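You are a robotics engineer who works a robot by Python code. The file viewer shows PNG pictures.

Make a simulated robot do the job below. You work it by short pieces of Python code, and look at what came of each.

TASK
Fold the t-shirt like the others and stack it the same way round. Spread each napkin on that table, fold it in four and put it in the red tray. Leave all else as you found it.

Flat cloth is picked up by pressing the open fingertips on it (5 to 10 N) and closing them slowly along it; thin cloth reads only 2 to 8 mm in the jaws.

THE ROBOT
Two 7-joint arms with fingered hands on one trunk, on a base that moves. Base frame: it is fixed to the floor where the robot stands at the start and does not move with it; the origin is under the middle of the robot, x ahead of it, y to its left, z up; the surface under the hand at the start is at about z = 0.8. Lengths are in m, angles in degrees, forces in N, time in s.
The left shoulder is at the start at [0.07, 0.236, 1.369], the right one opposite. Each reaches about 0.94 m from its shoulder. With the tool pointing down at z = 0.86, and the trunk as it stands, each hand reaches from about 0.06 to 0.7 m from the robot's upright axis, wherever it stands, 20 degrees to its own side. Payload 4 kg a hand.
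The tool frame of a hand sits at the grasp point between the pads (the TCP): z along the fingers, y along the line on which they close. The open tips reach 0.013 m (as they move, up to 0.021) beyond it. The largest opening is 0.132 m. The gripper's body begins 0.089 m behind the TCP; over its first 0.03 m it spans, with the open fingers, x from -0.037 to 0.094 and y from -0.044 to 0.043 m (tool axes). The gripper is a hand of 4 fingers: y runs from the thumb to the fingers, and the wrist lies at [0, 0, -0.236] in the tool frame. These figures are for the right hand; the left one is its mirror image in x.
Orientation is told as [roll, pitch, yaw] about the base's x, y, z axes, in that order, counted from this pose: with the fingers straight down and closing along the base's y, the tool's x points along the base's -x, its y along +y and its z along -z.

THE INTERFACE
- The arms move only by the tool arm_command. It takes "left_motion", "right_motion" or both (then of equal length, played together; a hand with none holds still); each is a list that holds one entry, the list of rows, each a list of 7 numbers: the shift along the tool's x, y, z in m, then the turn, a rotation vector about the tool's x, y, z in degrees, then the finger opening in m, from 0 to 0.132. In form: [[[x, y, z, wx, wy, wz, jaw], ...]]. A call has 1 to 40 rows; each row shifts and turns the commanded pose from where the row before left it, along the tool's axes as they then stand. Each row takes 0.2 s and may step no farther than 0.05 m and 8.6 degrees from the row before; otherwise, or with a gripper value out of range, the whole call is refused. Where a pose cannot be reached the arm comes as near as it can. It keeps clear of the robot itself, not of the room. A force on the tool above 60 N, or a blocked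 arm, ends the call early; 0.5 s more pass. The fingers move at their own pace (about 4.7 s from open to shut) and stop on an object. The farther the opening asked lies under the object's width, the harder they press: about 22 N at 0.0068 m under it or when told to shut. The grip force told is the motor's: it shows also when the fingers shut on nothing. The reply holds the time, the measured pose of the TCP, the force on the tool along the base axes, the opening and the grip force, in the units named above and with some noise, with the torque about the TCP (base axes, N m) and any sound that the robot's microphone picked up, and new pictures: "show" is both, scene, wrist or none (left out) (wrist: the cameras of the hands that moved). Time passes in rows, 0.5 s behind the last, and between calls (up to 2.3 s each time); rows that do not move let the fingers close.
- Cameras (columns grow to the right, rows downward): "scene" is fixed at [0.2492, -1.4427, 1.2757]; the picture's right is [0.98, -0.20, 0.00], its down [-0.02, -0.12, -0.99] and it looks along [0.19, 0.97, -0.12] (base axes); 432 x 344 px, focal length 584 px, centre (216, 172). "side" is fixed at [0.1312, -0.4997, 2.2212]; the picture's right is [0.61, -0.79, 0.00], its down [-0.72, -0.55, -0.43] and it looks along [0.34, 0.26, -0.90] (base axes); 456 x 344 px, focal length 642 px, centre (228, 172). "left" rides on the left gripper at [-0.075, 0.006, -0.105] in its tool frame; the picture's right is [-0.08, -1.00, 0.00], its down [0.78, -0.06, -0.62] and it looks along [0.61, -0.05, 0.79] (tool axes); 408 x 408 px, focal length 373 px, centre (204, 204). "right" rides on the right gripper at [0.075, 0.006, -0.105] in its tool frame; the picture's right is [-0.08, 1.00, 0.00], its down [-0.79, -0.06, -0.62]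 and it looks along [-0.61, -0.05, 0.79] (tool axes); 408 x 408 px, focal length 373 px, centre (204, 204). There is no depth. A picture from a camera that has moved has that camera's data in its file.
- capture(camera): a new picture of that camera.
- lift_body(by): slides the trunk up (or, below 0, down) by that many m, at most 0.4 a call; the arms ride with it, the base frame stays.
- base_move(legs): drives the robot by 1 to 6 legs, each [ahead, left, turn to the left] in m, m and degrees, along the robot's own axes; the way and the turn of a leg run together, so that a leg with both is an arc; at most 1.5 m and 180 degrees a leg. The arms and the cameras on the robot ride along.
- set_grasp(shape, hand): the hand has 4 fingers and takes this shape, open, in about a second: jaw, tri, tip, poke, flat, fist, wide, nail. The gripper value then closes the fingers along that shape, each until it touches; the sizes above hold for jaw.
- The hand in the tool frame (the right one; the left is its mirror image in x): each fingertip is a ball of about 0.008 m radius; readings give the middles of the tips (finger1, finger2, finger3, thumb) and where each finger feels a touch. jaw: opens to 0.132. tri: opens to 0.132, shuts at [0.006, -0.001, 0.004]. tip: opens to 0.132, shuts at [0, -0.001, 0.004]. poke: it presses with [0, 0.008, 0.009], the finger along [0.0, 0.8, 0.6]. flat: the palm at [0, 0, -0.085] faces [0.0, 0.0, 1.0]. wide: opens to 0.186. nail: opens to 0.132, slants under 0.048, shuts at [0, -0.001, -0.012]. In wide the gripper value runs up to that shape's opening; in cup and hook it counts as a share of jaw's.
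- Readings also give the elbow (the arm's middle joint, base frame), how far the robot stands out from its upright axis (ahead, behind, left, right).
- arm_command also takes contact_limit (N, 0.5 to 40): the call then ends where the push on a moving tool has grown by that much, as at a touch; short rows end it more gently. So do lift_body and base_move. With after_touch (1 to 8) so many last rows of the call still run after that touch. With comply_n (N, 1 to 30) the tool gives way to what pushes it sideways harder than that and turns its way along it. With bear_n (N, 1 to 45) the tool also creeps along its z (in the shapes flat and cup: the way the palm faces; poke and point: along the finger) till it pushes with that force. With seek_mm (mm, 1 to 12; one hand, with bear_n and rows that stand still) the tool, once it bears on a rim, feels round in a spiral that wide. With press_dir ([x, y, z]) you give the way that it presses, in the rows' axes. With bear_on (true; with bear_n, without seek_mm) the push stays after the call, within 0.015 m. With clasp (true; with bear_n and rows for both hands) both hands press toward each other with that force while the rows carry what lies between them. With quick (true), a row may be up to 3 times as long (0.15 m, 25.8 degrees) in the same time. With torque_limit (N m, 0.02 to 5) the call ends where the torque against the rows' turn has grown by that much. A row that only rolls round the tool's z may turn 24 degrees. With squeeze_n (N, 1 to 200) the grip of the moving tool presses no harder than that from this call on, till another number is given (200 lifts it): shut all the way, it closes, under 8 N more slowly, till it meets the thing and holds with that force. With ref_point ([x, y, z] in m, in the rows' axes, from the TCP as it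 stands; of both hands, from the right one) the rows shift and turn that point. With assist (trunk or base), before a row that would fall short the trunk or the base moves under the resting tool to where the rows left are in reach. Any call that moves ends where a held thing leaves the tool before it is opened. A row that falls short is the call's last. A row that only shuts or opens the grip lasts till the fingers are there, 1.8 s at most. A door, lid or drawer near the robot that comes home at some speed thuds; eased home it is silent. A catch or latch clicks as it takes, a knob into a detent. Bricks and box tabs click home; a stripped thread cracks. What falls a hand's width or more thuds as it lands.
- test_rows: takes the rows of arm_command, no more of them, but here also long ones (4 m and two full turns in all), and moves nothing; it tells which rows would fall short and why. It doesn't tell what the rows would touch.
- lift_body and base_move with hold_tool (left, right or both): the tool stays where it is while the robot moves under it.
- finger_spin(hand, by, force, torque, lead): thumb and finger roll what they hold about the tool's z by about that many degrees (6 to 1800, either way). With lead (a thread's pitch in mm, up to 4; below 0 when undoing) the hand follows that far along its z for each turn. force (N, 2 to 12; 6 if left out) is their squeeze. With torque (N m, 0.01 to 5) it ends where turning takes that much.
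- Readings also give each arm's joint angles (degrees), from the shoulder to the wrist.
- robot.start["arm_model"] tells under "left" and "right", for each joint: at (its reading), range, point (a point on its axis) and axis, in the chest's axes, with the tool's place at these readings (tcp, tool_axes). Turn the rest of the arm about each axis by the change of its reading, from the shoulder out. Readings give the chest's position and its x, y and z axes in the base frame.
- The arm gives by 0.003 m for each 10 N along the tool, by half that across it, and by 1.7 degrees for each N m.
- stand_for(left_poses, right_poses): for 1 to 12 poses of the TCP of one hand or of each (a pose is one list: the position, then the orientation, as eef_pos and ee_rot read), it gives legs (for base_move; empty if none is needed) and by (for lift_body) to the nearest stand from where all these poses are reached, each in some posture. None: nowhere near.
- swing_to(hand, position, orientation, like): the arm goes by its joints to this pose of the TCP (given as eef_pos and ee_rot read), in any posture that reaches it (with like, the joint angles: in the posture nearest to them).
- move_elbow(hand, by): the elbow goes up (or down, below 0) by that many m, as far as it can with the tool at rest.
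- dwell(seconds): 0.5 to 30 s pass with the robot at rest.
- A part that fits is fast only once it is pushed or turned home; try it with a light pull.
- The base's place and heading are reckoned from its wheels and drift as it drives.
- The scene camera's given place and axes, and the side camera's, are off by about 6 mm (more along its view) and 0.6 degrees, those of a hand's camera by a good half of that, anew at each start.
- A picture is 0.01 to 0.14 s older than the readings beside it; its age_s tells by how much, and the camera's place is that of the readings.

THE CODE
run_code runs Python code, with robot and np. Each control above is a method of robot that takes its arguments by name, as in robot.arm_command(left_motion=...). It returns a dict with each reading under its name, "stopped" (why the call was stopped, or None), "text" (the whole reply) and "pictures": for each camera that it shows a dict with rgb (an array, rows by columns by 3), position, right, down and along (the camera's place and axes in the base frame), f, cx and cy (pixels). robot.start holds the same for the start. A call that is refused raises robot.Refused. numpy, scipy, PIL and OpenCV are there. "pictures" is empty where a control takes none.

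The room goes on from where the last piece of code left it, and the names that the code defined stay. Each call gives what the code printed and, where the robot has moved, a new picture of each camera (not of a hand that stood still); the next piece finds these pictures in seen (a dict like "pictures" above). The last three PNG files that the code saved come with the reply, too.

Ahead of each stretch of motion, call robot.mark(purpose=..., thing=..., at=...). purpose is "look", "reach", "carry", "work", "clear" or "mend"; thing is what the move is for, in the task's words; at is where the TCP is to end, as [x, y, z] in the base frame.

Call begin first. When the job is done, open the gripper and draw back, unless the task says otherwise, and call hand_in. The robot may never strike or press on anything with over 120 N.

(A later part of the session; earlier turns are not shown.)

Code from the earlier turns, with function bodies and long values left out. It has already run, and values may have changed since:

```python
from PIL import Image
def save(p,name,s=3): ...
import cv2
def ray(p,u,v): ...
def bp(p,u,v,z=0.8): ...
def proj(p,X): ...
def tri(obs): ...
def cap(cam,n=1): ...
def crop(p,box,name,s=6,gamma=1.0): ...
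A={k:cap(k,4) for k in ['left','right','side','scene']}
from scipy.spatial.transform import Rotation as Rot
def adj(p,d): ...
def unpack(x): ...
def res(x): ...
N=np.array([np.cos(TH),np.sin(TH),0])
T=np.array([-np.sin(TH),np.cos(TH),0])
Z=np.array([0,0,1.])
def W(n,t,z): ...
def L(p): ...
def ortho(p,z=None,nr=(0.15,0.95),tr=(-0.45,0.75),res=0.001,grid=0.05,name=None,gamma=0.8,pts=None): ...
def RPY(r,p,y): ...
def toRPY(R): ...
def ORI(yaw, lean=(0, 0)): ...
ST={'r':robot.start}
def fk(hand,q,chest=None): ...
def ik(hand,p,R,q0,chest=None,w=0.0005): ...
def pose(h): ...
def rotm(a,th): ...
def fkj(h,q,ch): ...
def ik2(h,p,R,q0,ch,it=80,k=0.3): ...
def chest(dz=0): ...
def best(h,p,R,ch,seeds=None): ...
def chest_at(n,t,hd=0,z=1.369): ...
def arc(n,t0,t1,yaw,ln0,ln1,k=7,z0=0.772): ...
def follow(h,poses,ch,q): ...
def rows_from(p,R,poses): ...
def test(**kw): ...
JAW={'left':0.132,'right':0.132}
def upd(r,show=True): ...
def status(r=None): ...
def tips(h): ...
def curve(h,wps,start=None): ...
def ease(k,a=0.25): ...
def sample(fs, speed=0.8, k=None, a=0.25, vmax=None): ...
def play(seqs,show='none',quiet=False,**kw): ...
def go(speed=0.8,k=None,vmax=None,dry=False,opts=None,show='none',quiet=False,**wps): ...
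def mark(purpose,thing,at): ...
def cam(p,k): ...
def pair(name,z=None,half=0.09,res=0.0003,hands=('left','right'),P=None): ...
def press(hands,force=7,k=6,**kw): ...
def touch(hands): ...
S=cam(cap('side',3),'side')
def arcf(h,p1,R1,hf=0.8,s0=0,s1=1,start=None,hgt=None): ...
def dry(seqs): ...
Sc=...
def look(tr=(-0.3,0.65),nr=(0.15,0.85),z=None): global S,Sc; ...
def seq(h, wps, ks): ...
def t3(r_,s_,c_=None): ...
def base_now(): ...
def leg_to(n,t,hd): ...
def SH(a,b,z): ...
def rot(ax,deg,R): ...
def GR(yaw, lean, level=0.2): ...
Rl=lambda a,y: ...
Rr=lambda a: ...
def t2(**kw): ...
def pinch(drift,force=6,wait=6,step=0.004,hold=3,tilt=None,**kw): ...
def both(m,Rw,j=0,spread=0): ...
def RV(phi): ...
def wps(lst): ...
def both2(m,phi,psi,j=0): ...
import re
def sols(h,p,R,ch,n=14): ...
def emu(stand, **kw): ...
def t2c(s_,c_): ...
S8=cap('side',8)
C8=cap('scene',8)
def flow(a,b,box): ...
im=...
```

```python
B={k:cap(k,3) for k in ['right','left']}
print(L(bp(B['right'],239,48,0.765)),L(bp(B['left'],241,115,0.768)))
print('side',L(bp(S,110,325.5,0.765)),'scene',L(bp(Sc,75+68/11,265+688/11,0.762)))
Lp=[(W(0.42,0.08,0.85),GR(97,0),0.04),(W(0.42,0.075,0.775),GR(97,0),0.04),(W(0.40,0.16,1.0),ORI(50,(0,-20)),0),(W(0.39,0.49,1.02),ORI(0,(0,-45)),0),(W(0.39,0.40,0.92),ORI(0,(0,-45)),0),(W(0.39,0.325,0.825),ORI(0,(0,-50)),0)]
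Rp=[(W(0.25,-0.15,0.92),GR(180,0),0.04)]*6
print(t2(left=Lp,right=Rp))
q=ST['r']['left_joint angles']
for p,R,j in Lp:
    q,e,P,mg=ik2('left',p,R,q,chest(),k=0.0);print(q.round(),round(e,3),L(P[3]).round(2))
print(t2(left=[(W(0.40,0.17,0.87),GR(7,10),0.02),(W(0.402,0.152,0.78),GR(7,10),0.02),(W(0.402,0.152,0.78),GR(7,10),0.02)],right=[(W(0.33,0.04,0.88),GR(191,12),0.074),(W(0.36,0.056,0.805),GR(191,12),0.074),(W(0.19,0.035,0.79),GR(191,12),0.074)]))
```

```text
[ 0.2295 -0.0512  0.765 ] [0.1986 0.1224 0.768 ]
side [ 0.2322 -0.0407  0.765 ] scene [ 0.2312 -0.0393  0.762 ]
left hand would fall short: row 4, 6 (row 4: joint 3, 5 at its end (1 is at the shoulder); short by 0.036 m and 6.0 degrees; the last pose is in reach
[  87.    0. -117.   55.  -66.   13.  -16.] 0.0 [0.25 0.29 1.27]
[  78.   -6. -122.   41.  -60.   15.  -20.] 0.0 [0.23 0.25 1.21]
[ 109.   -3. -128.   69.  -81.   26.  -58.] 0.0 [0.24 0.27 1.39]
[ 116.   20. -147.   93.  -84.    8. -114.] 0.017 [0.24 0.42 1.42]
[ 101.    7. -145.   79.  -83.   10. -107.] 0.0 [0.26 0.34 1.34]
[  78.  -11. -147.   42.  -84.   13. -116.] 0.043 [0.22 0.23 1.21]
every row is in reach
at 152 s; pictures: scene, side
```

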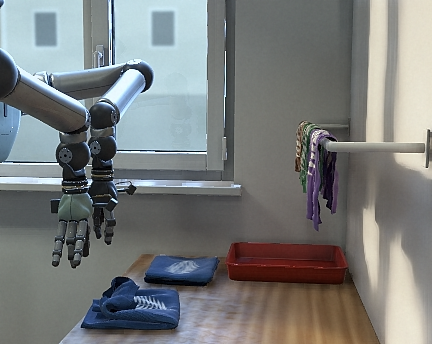

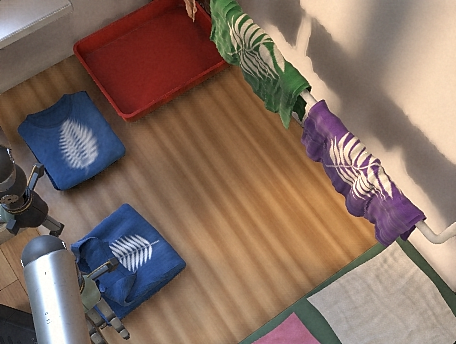

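```python
OFF=np.array([-0.003,-0.011])
Rb=GR(191,10,0)
wp={'left':[(W(0.35,0.175,0.89),GR(15,6),0.03),(W(0.402,0.146,0.83),GR(7,10,0),0.02),(W(0.402,0.144,0.780),GR(7,10,0),0.02)],
    'right':[(W(0.32,0.03,0.90),GR(189,8),0.074),(W(0.361,0.051,0.85),Rb,0.074),(W(0.361,0.052,0.805),Rb,0.074)]}
sq=sample({h:curve(h,w)[0] for h,w in wp.items()},vmax=0.03)
if dry(sq):
    mark('mend','t-shirt',wp['right'][-1][0]);r=play(sq);crop(cap('scene',3),(75,265,195,335),'scene_c.png',11,0.55)
```

```text
13 every row is in reach
left 
left ntz [0.4032 0.1435 0.781 ] rpy [-0.3, 9.8, -10.4] F [0.3, 0.3, 1.8] w 0.0208 gf 0.1 q [82, 4, -126, 51, -59, 25, -111]
right ntz [0.3613 0.0524 0.8049] rpy [-0.1, 10.0, 173.6] F [0.1, -0.2, -0.2] w 0.0756 gf 0.0 q [84, 8, -116, 79, -56, -9, -127]
clock 154.8 base [-0.1405, 0.1894, -26.1] chest z 1.299
at 155 s; pictures: scene, right, left, side, scene_c.png
```

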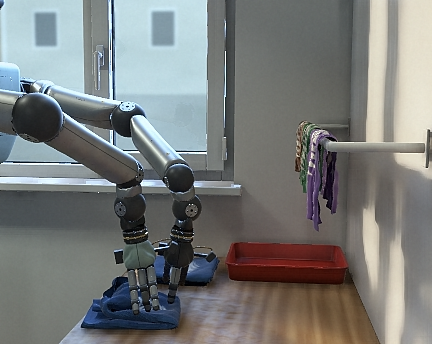

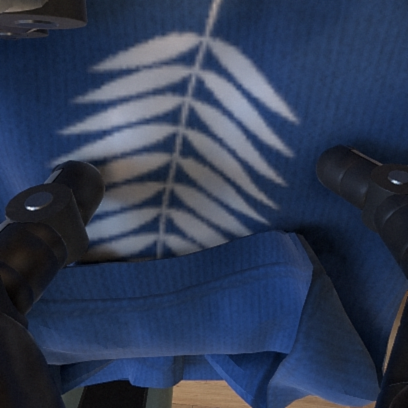

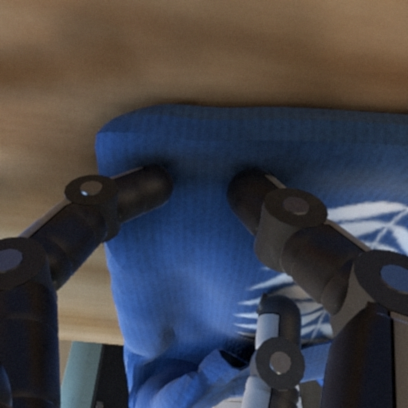

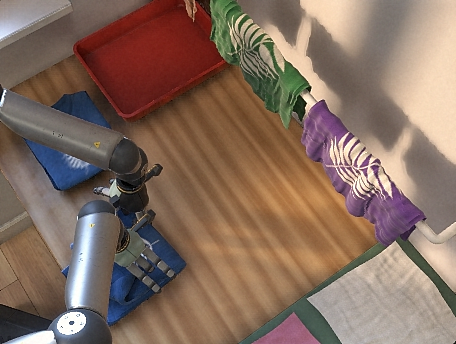

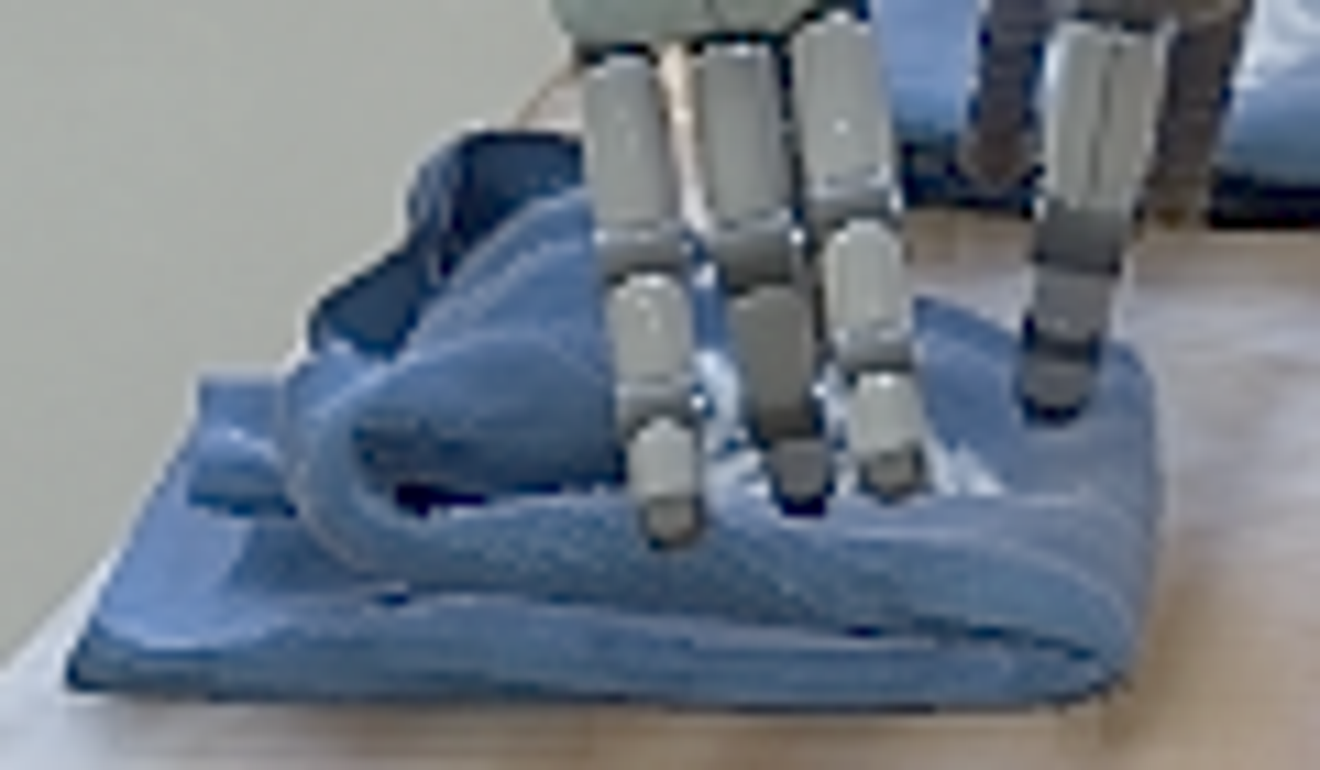

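```python
w2=[(W(0.335,0.054,0.803),Rb,0.06),(W(0.29,0.049,0.806),Rb,0.062),(W(0.25,0.044,0.806),Rb,0.066),(W(0.22,0.04,0.80),Rb,0.07),(W(0.20,0.038,0.792),Rb,0.074)]
sq=sample({'right':curve('right',w2)[0]},vmax=0.012,a=0.12)
if dry(sq):
    mark('mend','t-shirt',w2[-1][0]);r=play(sq);look(tr=(-0.2,0.6),nr=(0.12,0.6));crop(Sc,(55,265,195,335),'scene_c.png',10,0.55)
```

```text
16 every row is in reach
right 
left ntz [0.4033 0.1432 0.7806] rpy [-0.2, 9.8, -10.4] F [0.5, 0.3, 1.8] w 0.0132 gf 0.3 q [82, 4, -126, 51, -59, 25, -112]
right ntz [0.2001 0.0365 0.7917] rpy [-0.1, 10.2, 174.2] F [0.1, -0.1, 0.1] w 0.0729 gf 0.1 q [82, 16, -120, 111, -58, -28, -110]
clock 158.7 base [-0.1404, 0.1894, -26.1] chest z 1.2999
at 159 s; pictures: scene, right, left, side, o_side.png, scene_c.png
```

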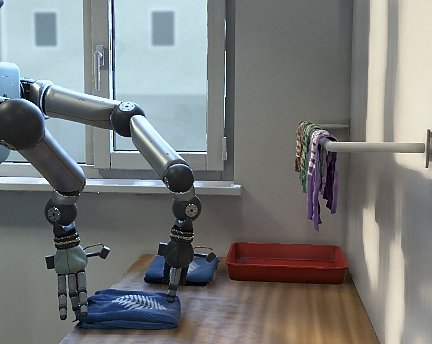

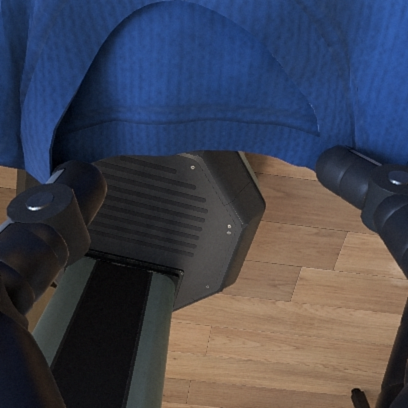

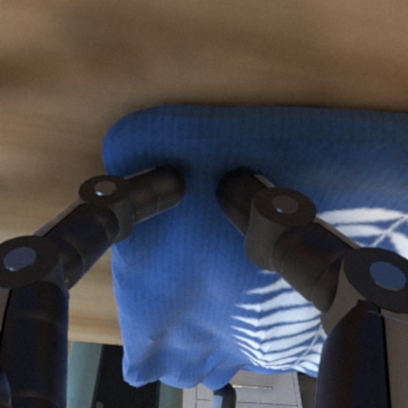

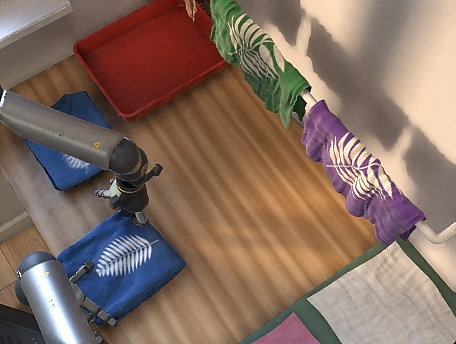

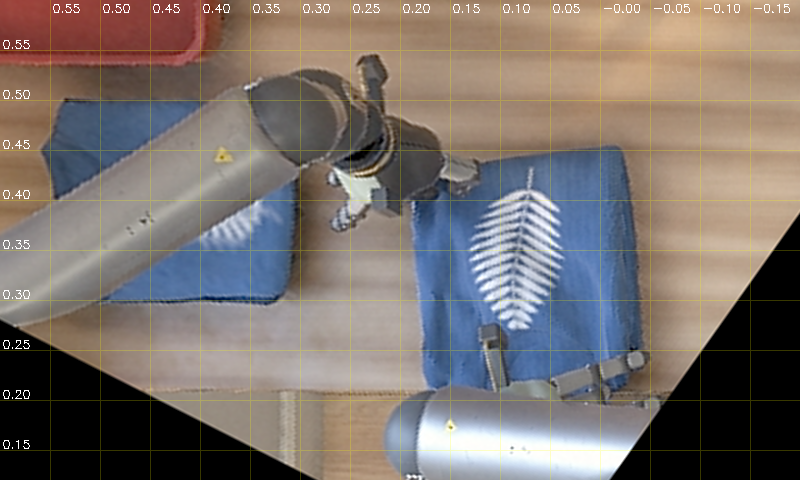

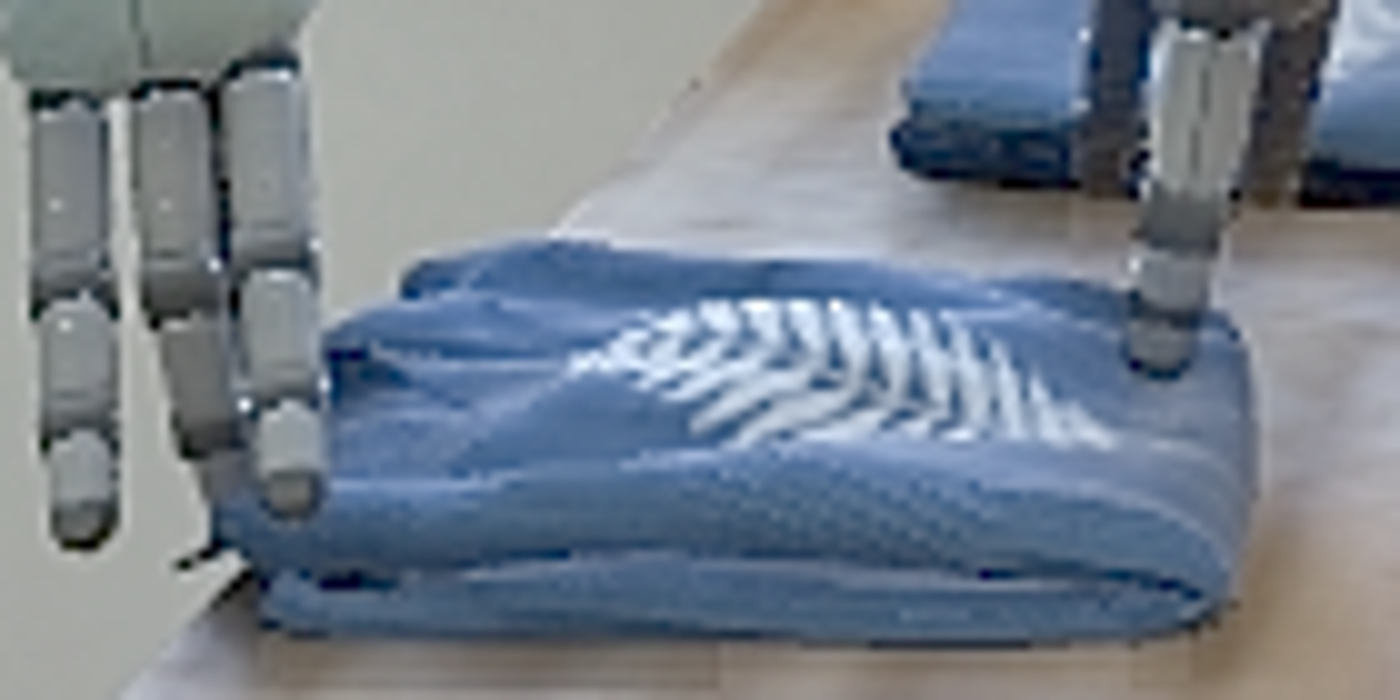

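```python
def carry_wps(lL,lR,sep=0.15,tmax=0.47,zt=1.02):
    out={'left':[],'right':[]}
    for (n,t,z,yaw,f) in[(0.425,0.075,0.85,97,0),(0.425,0.075,0.775,97,0),(0.33,0.065,0.93,97,0),(0.30,0.09,1.02,85,0.1),(0.33,0.2,1.03,55,0.45),(0.37,0.34,1.03,25,0.8),(0.39,tmax,zt,0,1),(0.39,0.40,0.92,0,1),(0.39,0.315,0.825,0,0.9)]:
        d=np.array([np.sin(np.radians(97-yaw+ -7)),np.cos(np.radians(97-yaw-7))]);yv=np.array([-np.sin(np.radians(yaw)),np.cos(np.radians(yaw))])
        for h,sg,ln in(('left',1,lL),('right',-1,lR)):
            out[h].append((W(n+sg*sep/2*d[0],t+sg*sep/2*d[1],z),ORI(yaw,-yv*ln*f),0.0))
    return out
for stand in[base_now(),(-0.12,0.2,-9),(-0.12,0.2,-20),(-0.16,0.24,-9),(-0.08,0.22,-15)]:
  for lL,lR in((15,45),(25,60),(30,70)):
    print(np.round(stand,2),lL,lR,emu(stand,**carry_wps(lL,lR)))
```

```text
[-0.19  0.14 -8.9 ] 15 45 every row is in reach
[-0.19  0.14 -8.9 ] 25 60 every row is in reach
[-0.19  0.14 -8.9 ] 30 70 every row is in reach
[-0.12  0.2  -9.  ] 15 45 every row is in reach
[-0.12  0.2  -9.  ] 25 60 every row is in reach
[-0.12  0.2  -9.  ] 30 70 every row is in reach
[ -0.12   0.2  -20.  ] 15 45 every row is in reach
[ -0.12   0.2  -20.  ] 25 60 every row is in reach
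[ -0.12   0.2  -20.  ] 30 70 every row is in reach
[-0.16  0.24 -9.  ] 15 45 every row is in reach
[-0.16  0.24 -9.  ] 25 60 every row is in reach
[-0.16  0.24 -9.  ] 30 70 every row is in reach
[ -0.08   0.22 -15.  ] 15 45 every row is in reach
[ -0.08   0.22 -15.  ] 25 60 every row is in reach
[ -0.08   0.22 -15.  ] 30 70 every row is in reach
at 159 s; pictures: scene, side
```

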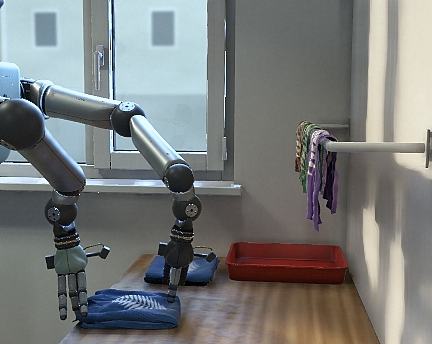

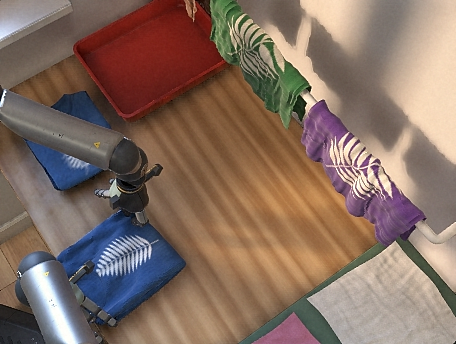

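```python
FA=np.radians(9.2);U2=np.cos(FA)*N+np.sin(FA)*T;V2=-np.sin(FA)*N+np.cos(FA)*T;FC=W(0.432,0.071,0)
mark('reach','t-shirt',FC+0.84*Z)
JAW['left']=0.014
r=go(left=[(W(0.403,0.146,0.82),GR(12,8),0.03),(W(0.40,0.17,0.87),GR(55,0),0.06)],right=[(W(0.195,0.034,0.83),Rb,0.074),(W(0.30,-0.02,0.88),GR(150,0),0.074)],quiet=True)
upd(robot.set_grasp(shape='jaw',hand='left'),False);upd(robot.set_grasp(shape='jaw',hand='right'),False);JAW={'left':0.132,'right':0.132}
Rg=GR(99,0,5)
pl=FC-0.016*U2+0.069*V2;pr=FC-0.016*U2-0.069*V2
r=go(left=[(pl+0.85*Z,GR(99,2,5),0.06),(pl+0.815*Z,GR(99,2,5),0.042)],right=[(pr+0.85*Z,GR(99,-2,5),0.06),(pr+0.815*Z,GR(99,-2,5),0.042)],k=15)
pair('pair.png',z=0.775,P={k:cap(k,2) for k in('left','right')})
```

```text
left ntz [0.4055 0.1365 0.8148] rpy [4.8, 1.9, 81.9] F [0.4, 0.4, 0.1] w 0.0432 gf 1.2 q [80, 12, -107, 61, -68, 6, -22]
right ntz [0.4302 0.0013 0.8144] rpy [5.0, -2.2, 81.8] F [-0.3, 0.9, -0.1] w 0.0429 gf 1.0 q [79, -13, -129, 22, -68, 32, -64]
clock 167.2 base [-0.1404, 0.1894, -26.1] chest z 1.3004
at 167 s; pictures: scene, right, left, side, pair.png
```

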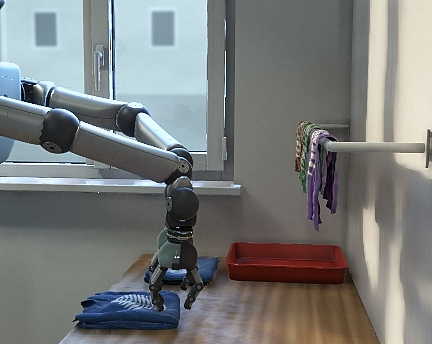

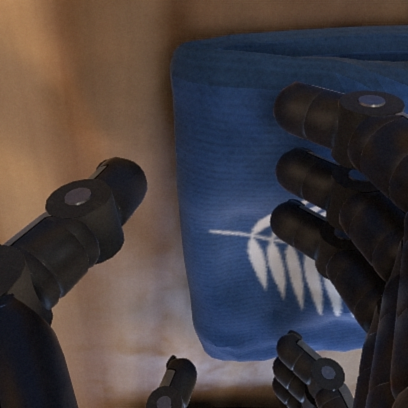

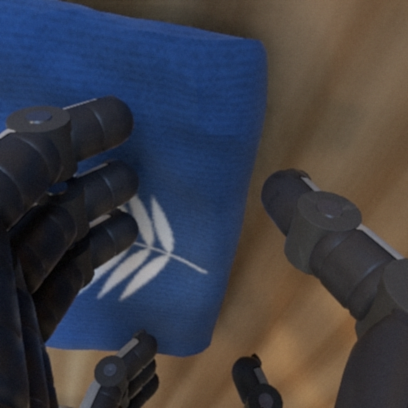

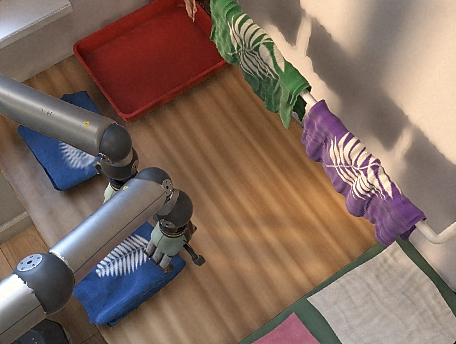

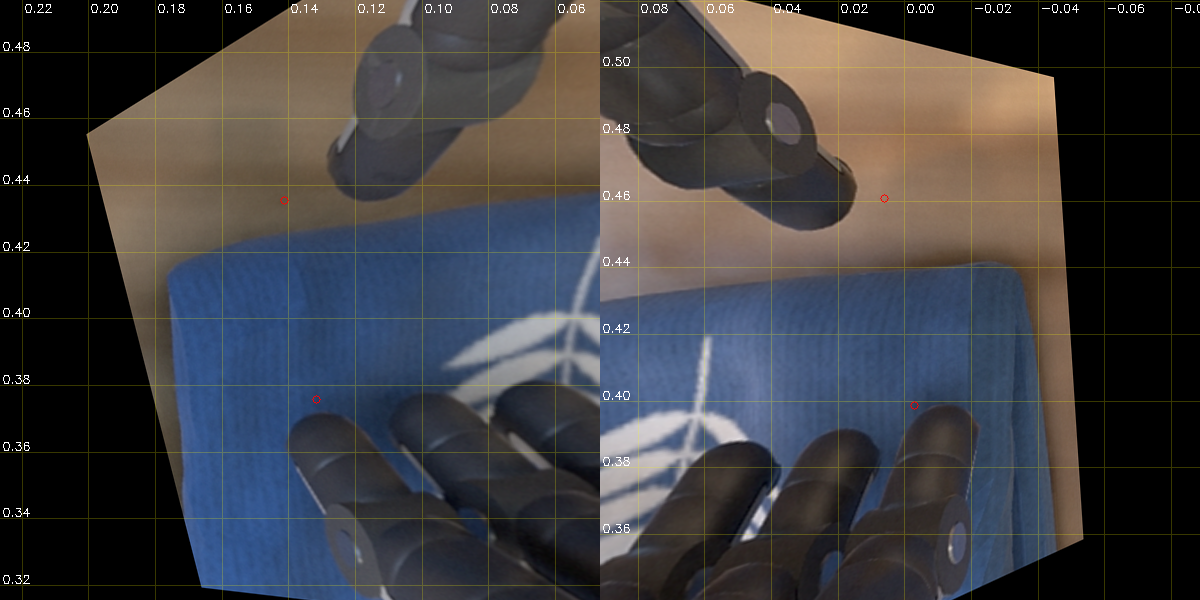

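```python
status()
```

```text
left ntz [0.4055 0.1365 0.8148] rpy [4.8, 1.9, 81.9] F [0.4, 0.4, 0.1] w 0.0432 gf 1.2 q [80, 12, -107, 61, -68, 6, -22]
right ntz [0.4302 0.0013 0.8144] rpy [5.0, -2.2, 81.8] F [-0.3, 0.9, -0.1] w 0.0429 gf 1.0 q [79, -13, -129, 22, -68, 32, -64]
clock 167.2 base [-0.1404, 0.1894, -26.1] chest z 1.3004
at 167 s; pictures: none, as the robot has not moved
```

```python
look()
Pw={h:cap(h,2) for h in ('left','right')}
pair('pair.png',z=0.77,P=Pw)
```

```text
at 167 s; pictures: o_side.png, scene_c.png, pair.png
```

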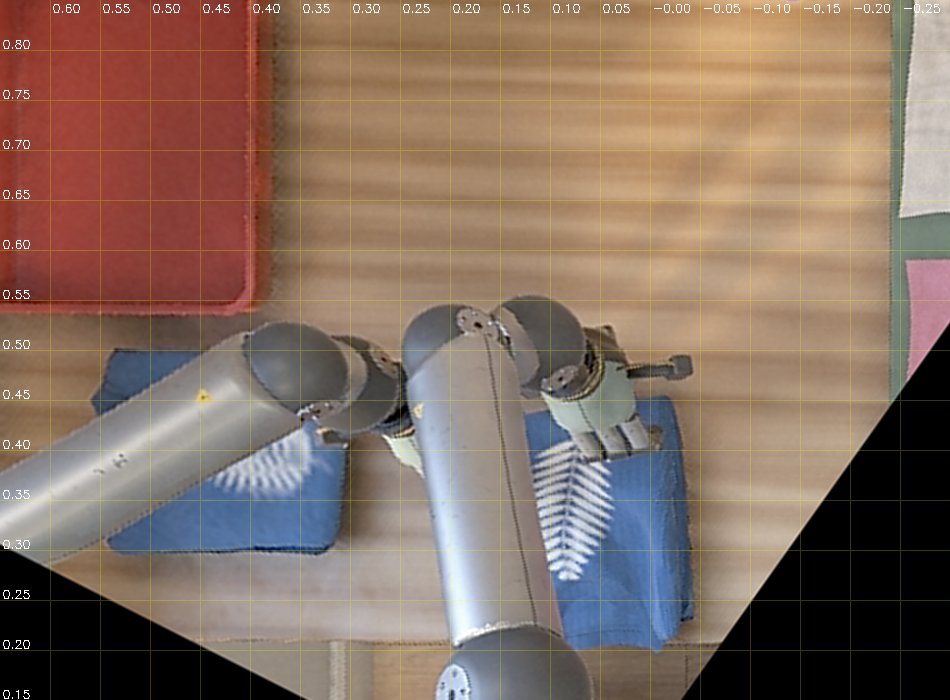

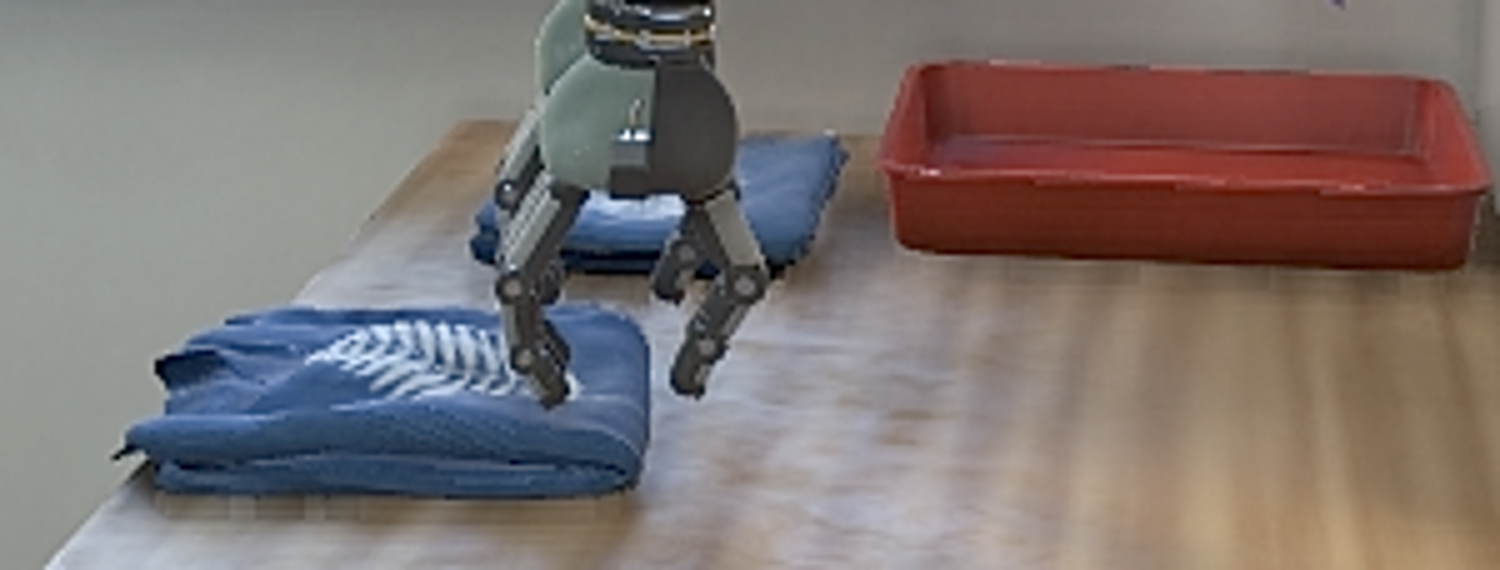

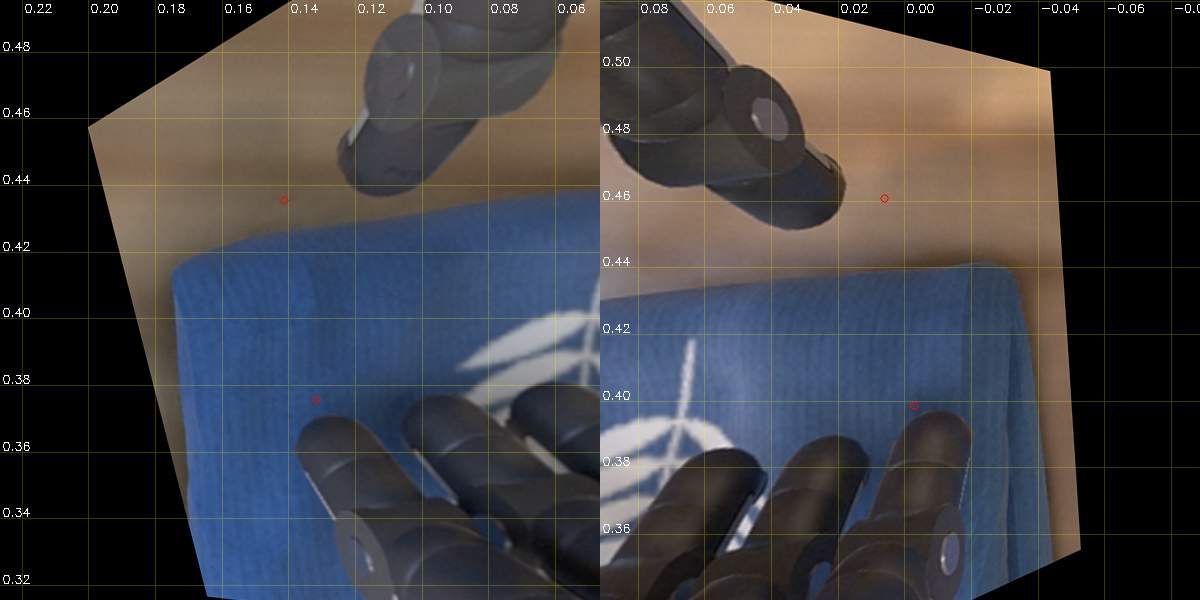

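```python
pl=pose('left')[0];pr=pose('right')[0]
gl=W(0.4085,0.1370,0.787);gr=W(0.4235,0.0005,0.787)
mark('reach','t-shirt',(gl+gr)/2)
r=go(left=[(gl,GR(99,2,5),0.042)],right=[(gr,GR(99,-2,5),0.042)],k=4)
r=pinch({'left':np.zeros(3),'right':np.zeros(3)},force=6,wait=5)
touch(['left','right'])
look()
Pw={h:cap(h,2) for h in ('left','right')}
Image.fromarray(np.hstack([Pw['left']['rgb'],Pw['right']['rgb']])).resize((1632,816),Image.LANCZOS).save('pair.png')
```

```text
left ntz [0.4088 0.1364 0.7869] rpy [5.1, 2.1, 81.8] F [0.3, 0.1, 0.1] w 0.0429 gf 0.0 q [78, 10, -109, 56, -66, 7, -24]
right ntz [0.4228 0.0007 0.7866] rpy [5.0, -2.1, 81.8] F [-0.1, 0.8, 0.4] w 0.0419 gf 0.1 q [76, -13, -131, 21, -64, 32, -63]
clock 168.7 base [-0.1404, 0.1894, -26.1] chest z 1.2997
left ntz [0.4061 0.135  0.778 ] rpy [5.3, 2.1, 81.8] F [-0.5, 0.4, 7.5] w 0.0083 gf 21.8 q [77, 9, -109, 54, -65, 7, -25]
right ntz [0.4199 0.0005 0.7785] rpy [5.1, -2.1, 81.8] F [-1.6, 1.9, 6.4] w 0.0112 gf 21.7 q [75, -14, -135, 19, -62, 36, -61]
clock 173.6 base [-0.1404, 0.1894, -26.1] chest z 1.2997
left [] M tool [-0.247  0.037 -0.016] F tool [-0.   1.2 -7.4]
[[0.3918 0.1322 0.7754]
 [0.4117 0.1356 0.7776]] [[0.0005, 0.0143, 0.004], [0.0003, -0.0056, -0.0001]]
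right [] M tool [-0.035  0.106  0.011] F tool [-1.9  2.4 -6.1]
[[ 0.4031 -0.0018  0.7749]
 [ 0.4252  0.0022  0.7778]] [[-0.0002, 0.0166, 0.0051], [-0.0008, -0.0055, 0.0002]]
at 175 s; pictures: scene, right, left, side, o_side.png, scene_c.png, pair.png
```

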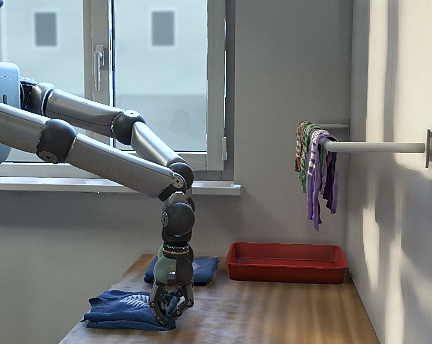

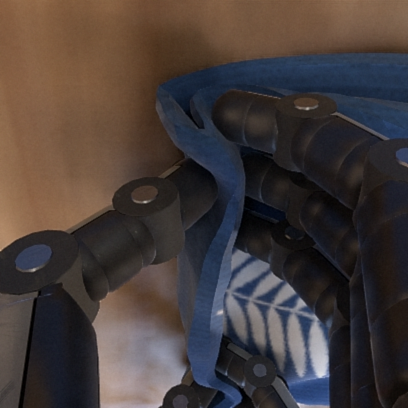

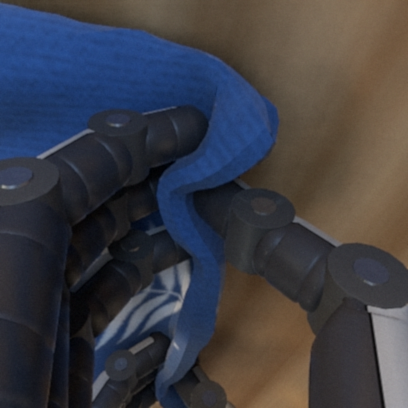

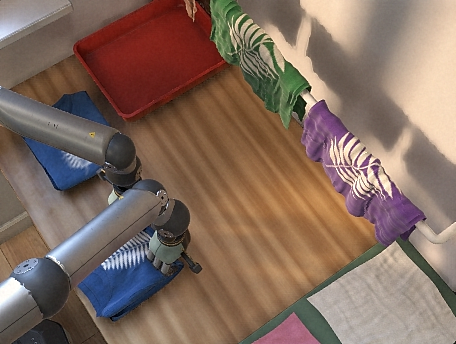

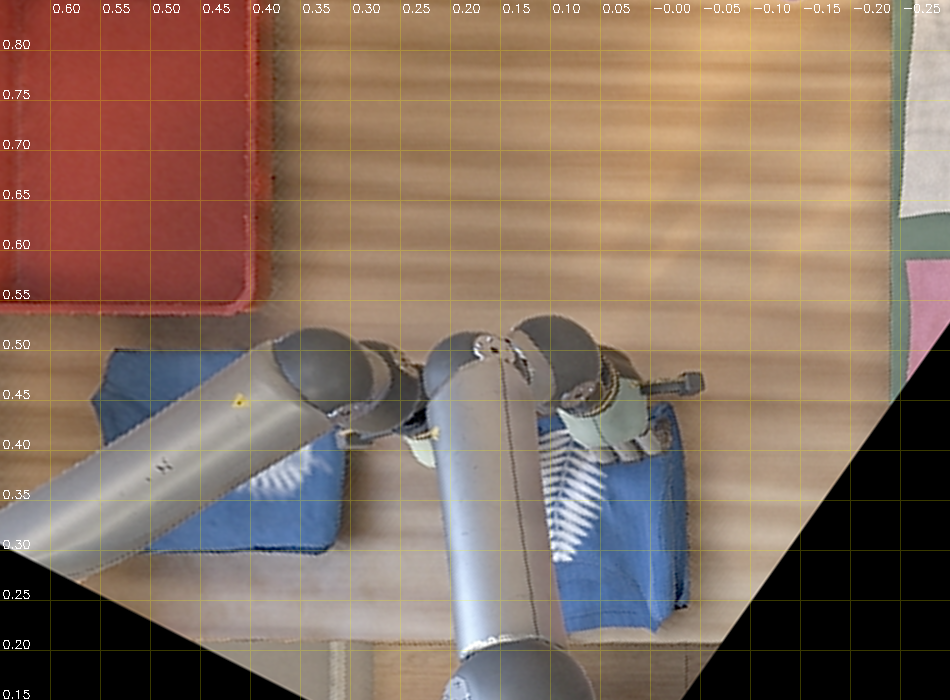

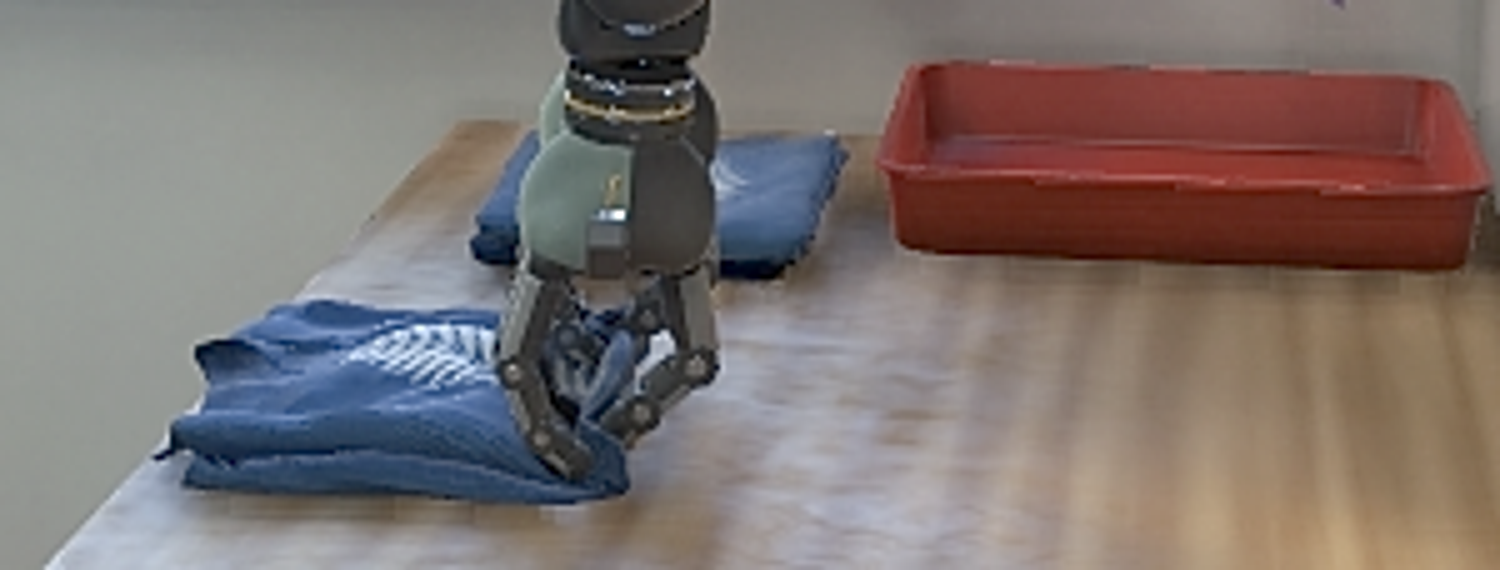

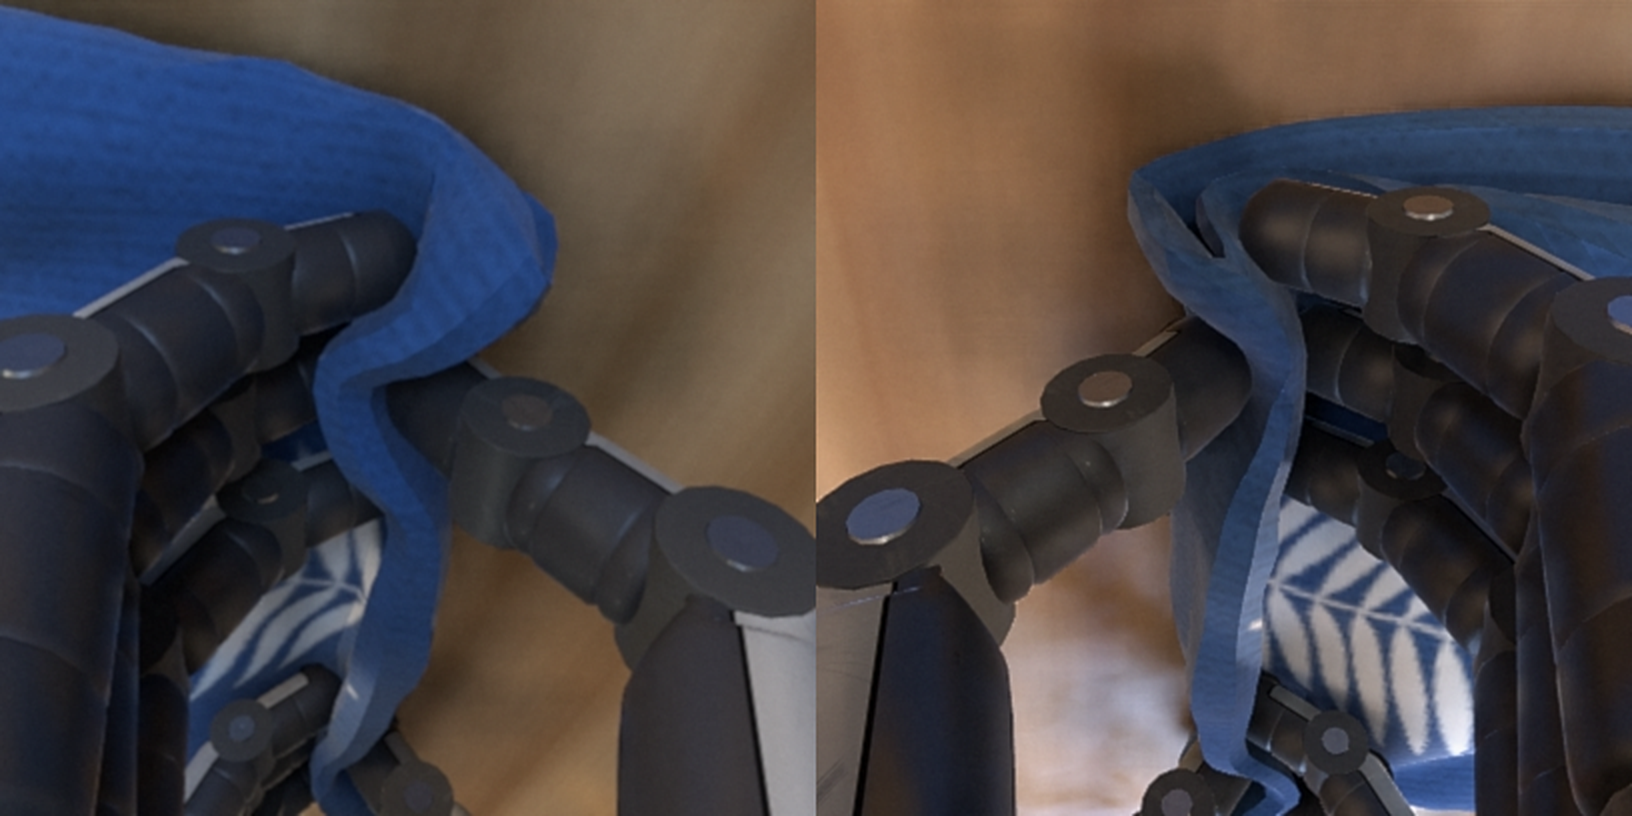

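```python
P0={h:pose(h) for h in('left','right')};C0=(P0['left'][0]+P0['right'][0])/2
def pp(n,t,z,yaw,lL=5,lR=5,sp=2):
    Rz=Rot.from_euler('z',yaw-99,degrees=True).as_matrix();out={}
    d=np.cos(np.radians(yaw))*N+np.sin(np.radians(yaw))*T
    for h,ln,sg in(('left',lL,1),('right',lR,-1)):
        out[h]=(W(n,t,z)+Rz@(P0[h][0]-C0),GR(yaw,sg*sp,ln),0.0)
    return out
def wl(lst):
    ps=[pp(*a) for a in lst];return {h:[p[h] for p in ps] for h in('left','right')}
def wrist_sep(seqs):
    return min(np.linalg.norm((a[0]-0.236*a[1][:,2])-(b[0]-0.236*b[1][:,2])) for a,b in zip(seqs['left'],seqs['right']))
lift=[(0.395,0.066,0.86,99),(0.35,0.07,0.95,97),(0.32,0.09,1.03,88,5,8)]
carry=[(0.335,0.2,1.05,58,8,22),(0.37,0.35,1.05,26,12,36),(0.391,0.48,1.04,0,14,42)]
lay=[(0.391,0.47,1.0,0,16,45),(0.391,0.40,0.92,0,25,58),(0.391,0.32,0.825,0,30,62)]
w=wl(lift+carry+lay)
sq=sample({h:curve(h,w[h])[0] for h in w},k=40)
print(wrist_sep(sq));dry(sq)
for h in('left','right'):
    q=np.array(ST['r'][h+'_joint angles'])
    for x in w[h]:
        q,e,P,mg=ik2(h,x[0],x[1],q,chest(),k=0.05);print(h,q.round(),round(e,4),'elbow',L(P[3]).round(3),'wrist',L(x[0]-0.236*x[1][:,2]).round(3),round(mg))
```

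```text
0.15091948048073725
40 right hand would fall short: row 27, 28 (row 27: joint 2 at its end (1 is at the shoulder); short by 0.011 m and 2.0 degrees; another posture of the arm reaches the last pose; with assist the robot looks for a place from which the rows are in reach)
left 
left [  87.   14. -110.   70.  -69.    9.  -15.] 0.0 elbow [0.262 0.368 1.269] wrist [0.407 0.145 1.095] 15
left [ 101.   19. -113.   90.  -68.   15.   -3.] 0.0 elbow [0.257 0.399 1.35 ] wrist [0.365 0.148 1.185] 16
left [ 114.   22. -116.  100.  -68.   24.   -7.] 0.0 elbow [0.237 0.421 1.42 ] wrist [0.347 0.165 1.265] 16
left [ 119.   26. -125.   91.  -73.   31.  -54.] 0.0 elbow [0.223 0.447 1.438] wrist [0.406 0.245 1.283] 11
left [ 118.   27. -135.   77.  -79.   30. -106.] 0.0 elbow [0.224 0.458 1.431] wrist [0.461 0.336 1.28 ] 5
left [ 117.   36. -135.   74.  -80.   19. -141.] 0.0 elbow [0.212 0.507 1.412] wrist [0.467 0.419 1.269] 4
left [ 111.   35. -132.   74.  -79.   14. -138.] 0.0 elbow [0.224 0.499 1.387] wrist [0.466 0.401 1.226] 5
left [  99.   20. -131.   65.  -80.   10. -129.] 0.0 elbow [0.259 0.409 1.329] wrist [0.466 0.297 1.134] 4
left [  79.   -1. -131.   32.  -82.    8. -135.] 0.0 elbow [0.243 0.283 1.216] wrist [0.466 0.198 1.029] 2
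right [  85.    1. -112.   48.  -74.   15.  -59.] 0.0 elbow [ 0.187 -0.13   1.26 ] wrist [ 0.423 -0.006  1.095] 10
right [ 101.   10. -116.   78.  -70.   20.  -38.] 0.0 elbow [ 0.177 -0.186  1.351] wrist [ 0.376 -0.003  1.185] 14
right [ 113.   11. -117.   89.  -68.   31.  -20.] 0.0 elbow [ 0.157 -0.188  1.423] wrist [0.346 0.013 1.264] 16
right [ 110.    1. -113.   78.  -64.   45.   14.] 0.0 elbow [ 0.173 -0.128  1.408] wrist [0.367 0.091 1.269] 20
right [ 97.  -8. -99.  66. -55.  35.  50.] 0.0 elbow [ 0.188 -0.072  1.335] wrist [0.363 0.196 1.241] 15
right [ 89. -23. -94.  52. -46.  14.  74.] 0.0324 elbow [0.171 0.015 1.292] wrist [0.317 0.326 1.216] 0
right [ 81. -22. -92.  54. -44.   9.  67.] 0.0 elbow [0.17  0.009 1.249] wrist [0.318 0.307 1.167] 1
right [ 63.  -5. -89.  65. -33.   9.  50.] 0.0 elbow [ 0.155 -0.089  1.146] wrist [0.319 0.204 1.045] 18
right [ 53.   3. -88.  59. -31.  19.  35.] 0.0 elbow [ 0.12  -0.129  1.092] wrist [0.32  0.115 0.936] 26
at 177 s; pictures: scene, side
```

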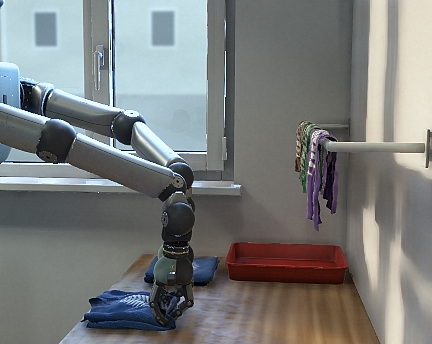

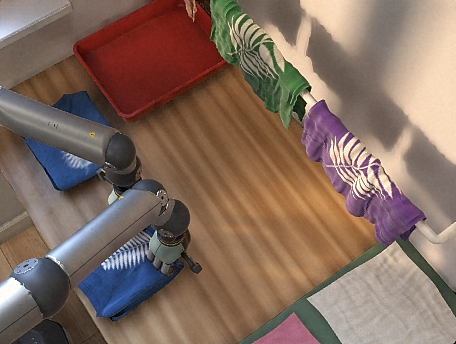

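```python
carry=[(0.335,0.2,1.05,58,10,28),(0.37,0.35,1.045,26,16,46),(0.391,0.475,1.03,0,22,58)]
lay=[(0.391,0.47,1.0,0,24,58),(0.391,0.40,0.92,0,28,60),(0.391,0.32,0.825,0,30,62)]
w=wl(lift+carry+lay)
sq=sample({h:curve(h,w[h])[0] for h in w},k=40)
print(wrist_sep(sq));ok=dry(sq)
mark('carry','t-shirt',W(0.391,0.32,0.825))
r=go(**wl(lift),vmax=0.025)
Sc=cam(cap('scene',3),'scene');crop(Sc,(50,150,350,344),'scene_c.png',5,0.7)
S=cam(cap('side',3),'side');save(S,'side.png',3)
```

```text
0.15004831457171788
40 every row is in reach
left 
left ntz [0.3266 0.1585 1.0266] rpy [4.8, 2.1, 70.8] F [-0.2, -1.6, -0.5] w 0.0046 gf 22.3 q [112, 24, -114, 101, -71, 22, -7]
right ntz [0.3133 0.024  1.0282] rpy [7.8, -1.7, 70.7] F [0.4, 2.7, -0.5] w 0.0083 gf 22.2 q [112, 11, -115, 90, -70, 29, -20]
clock 182.9 base [-0.1404, 0.1894, -26.1] chest z 1.3004
at 184 s; pictures: scene, right, left, side, scene_c.png, side.png
```

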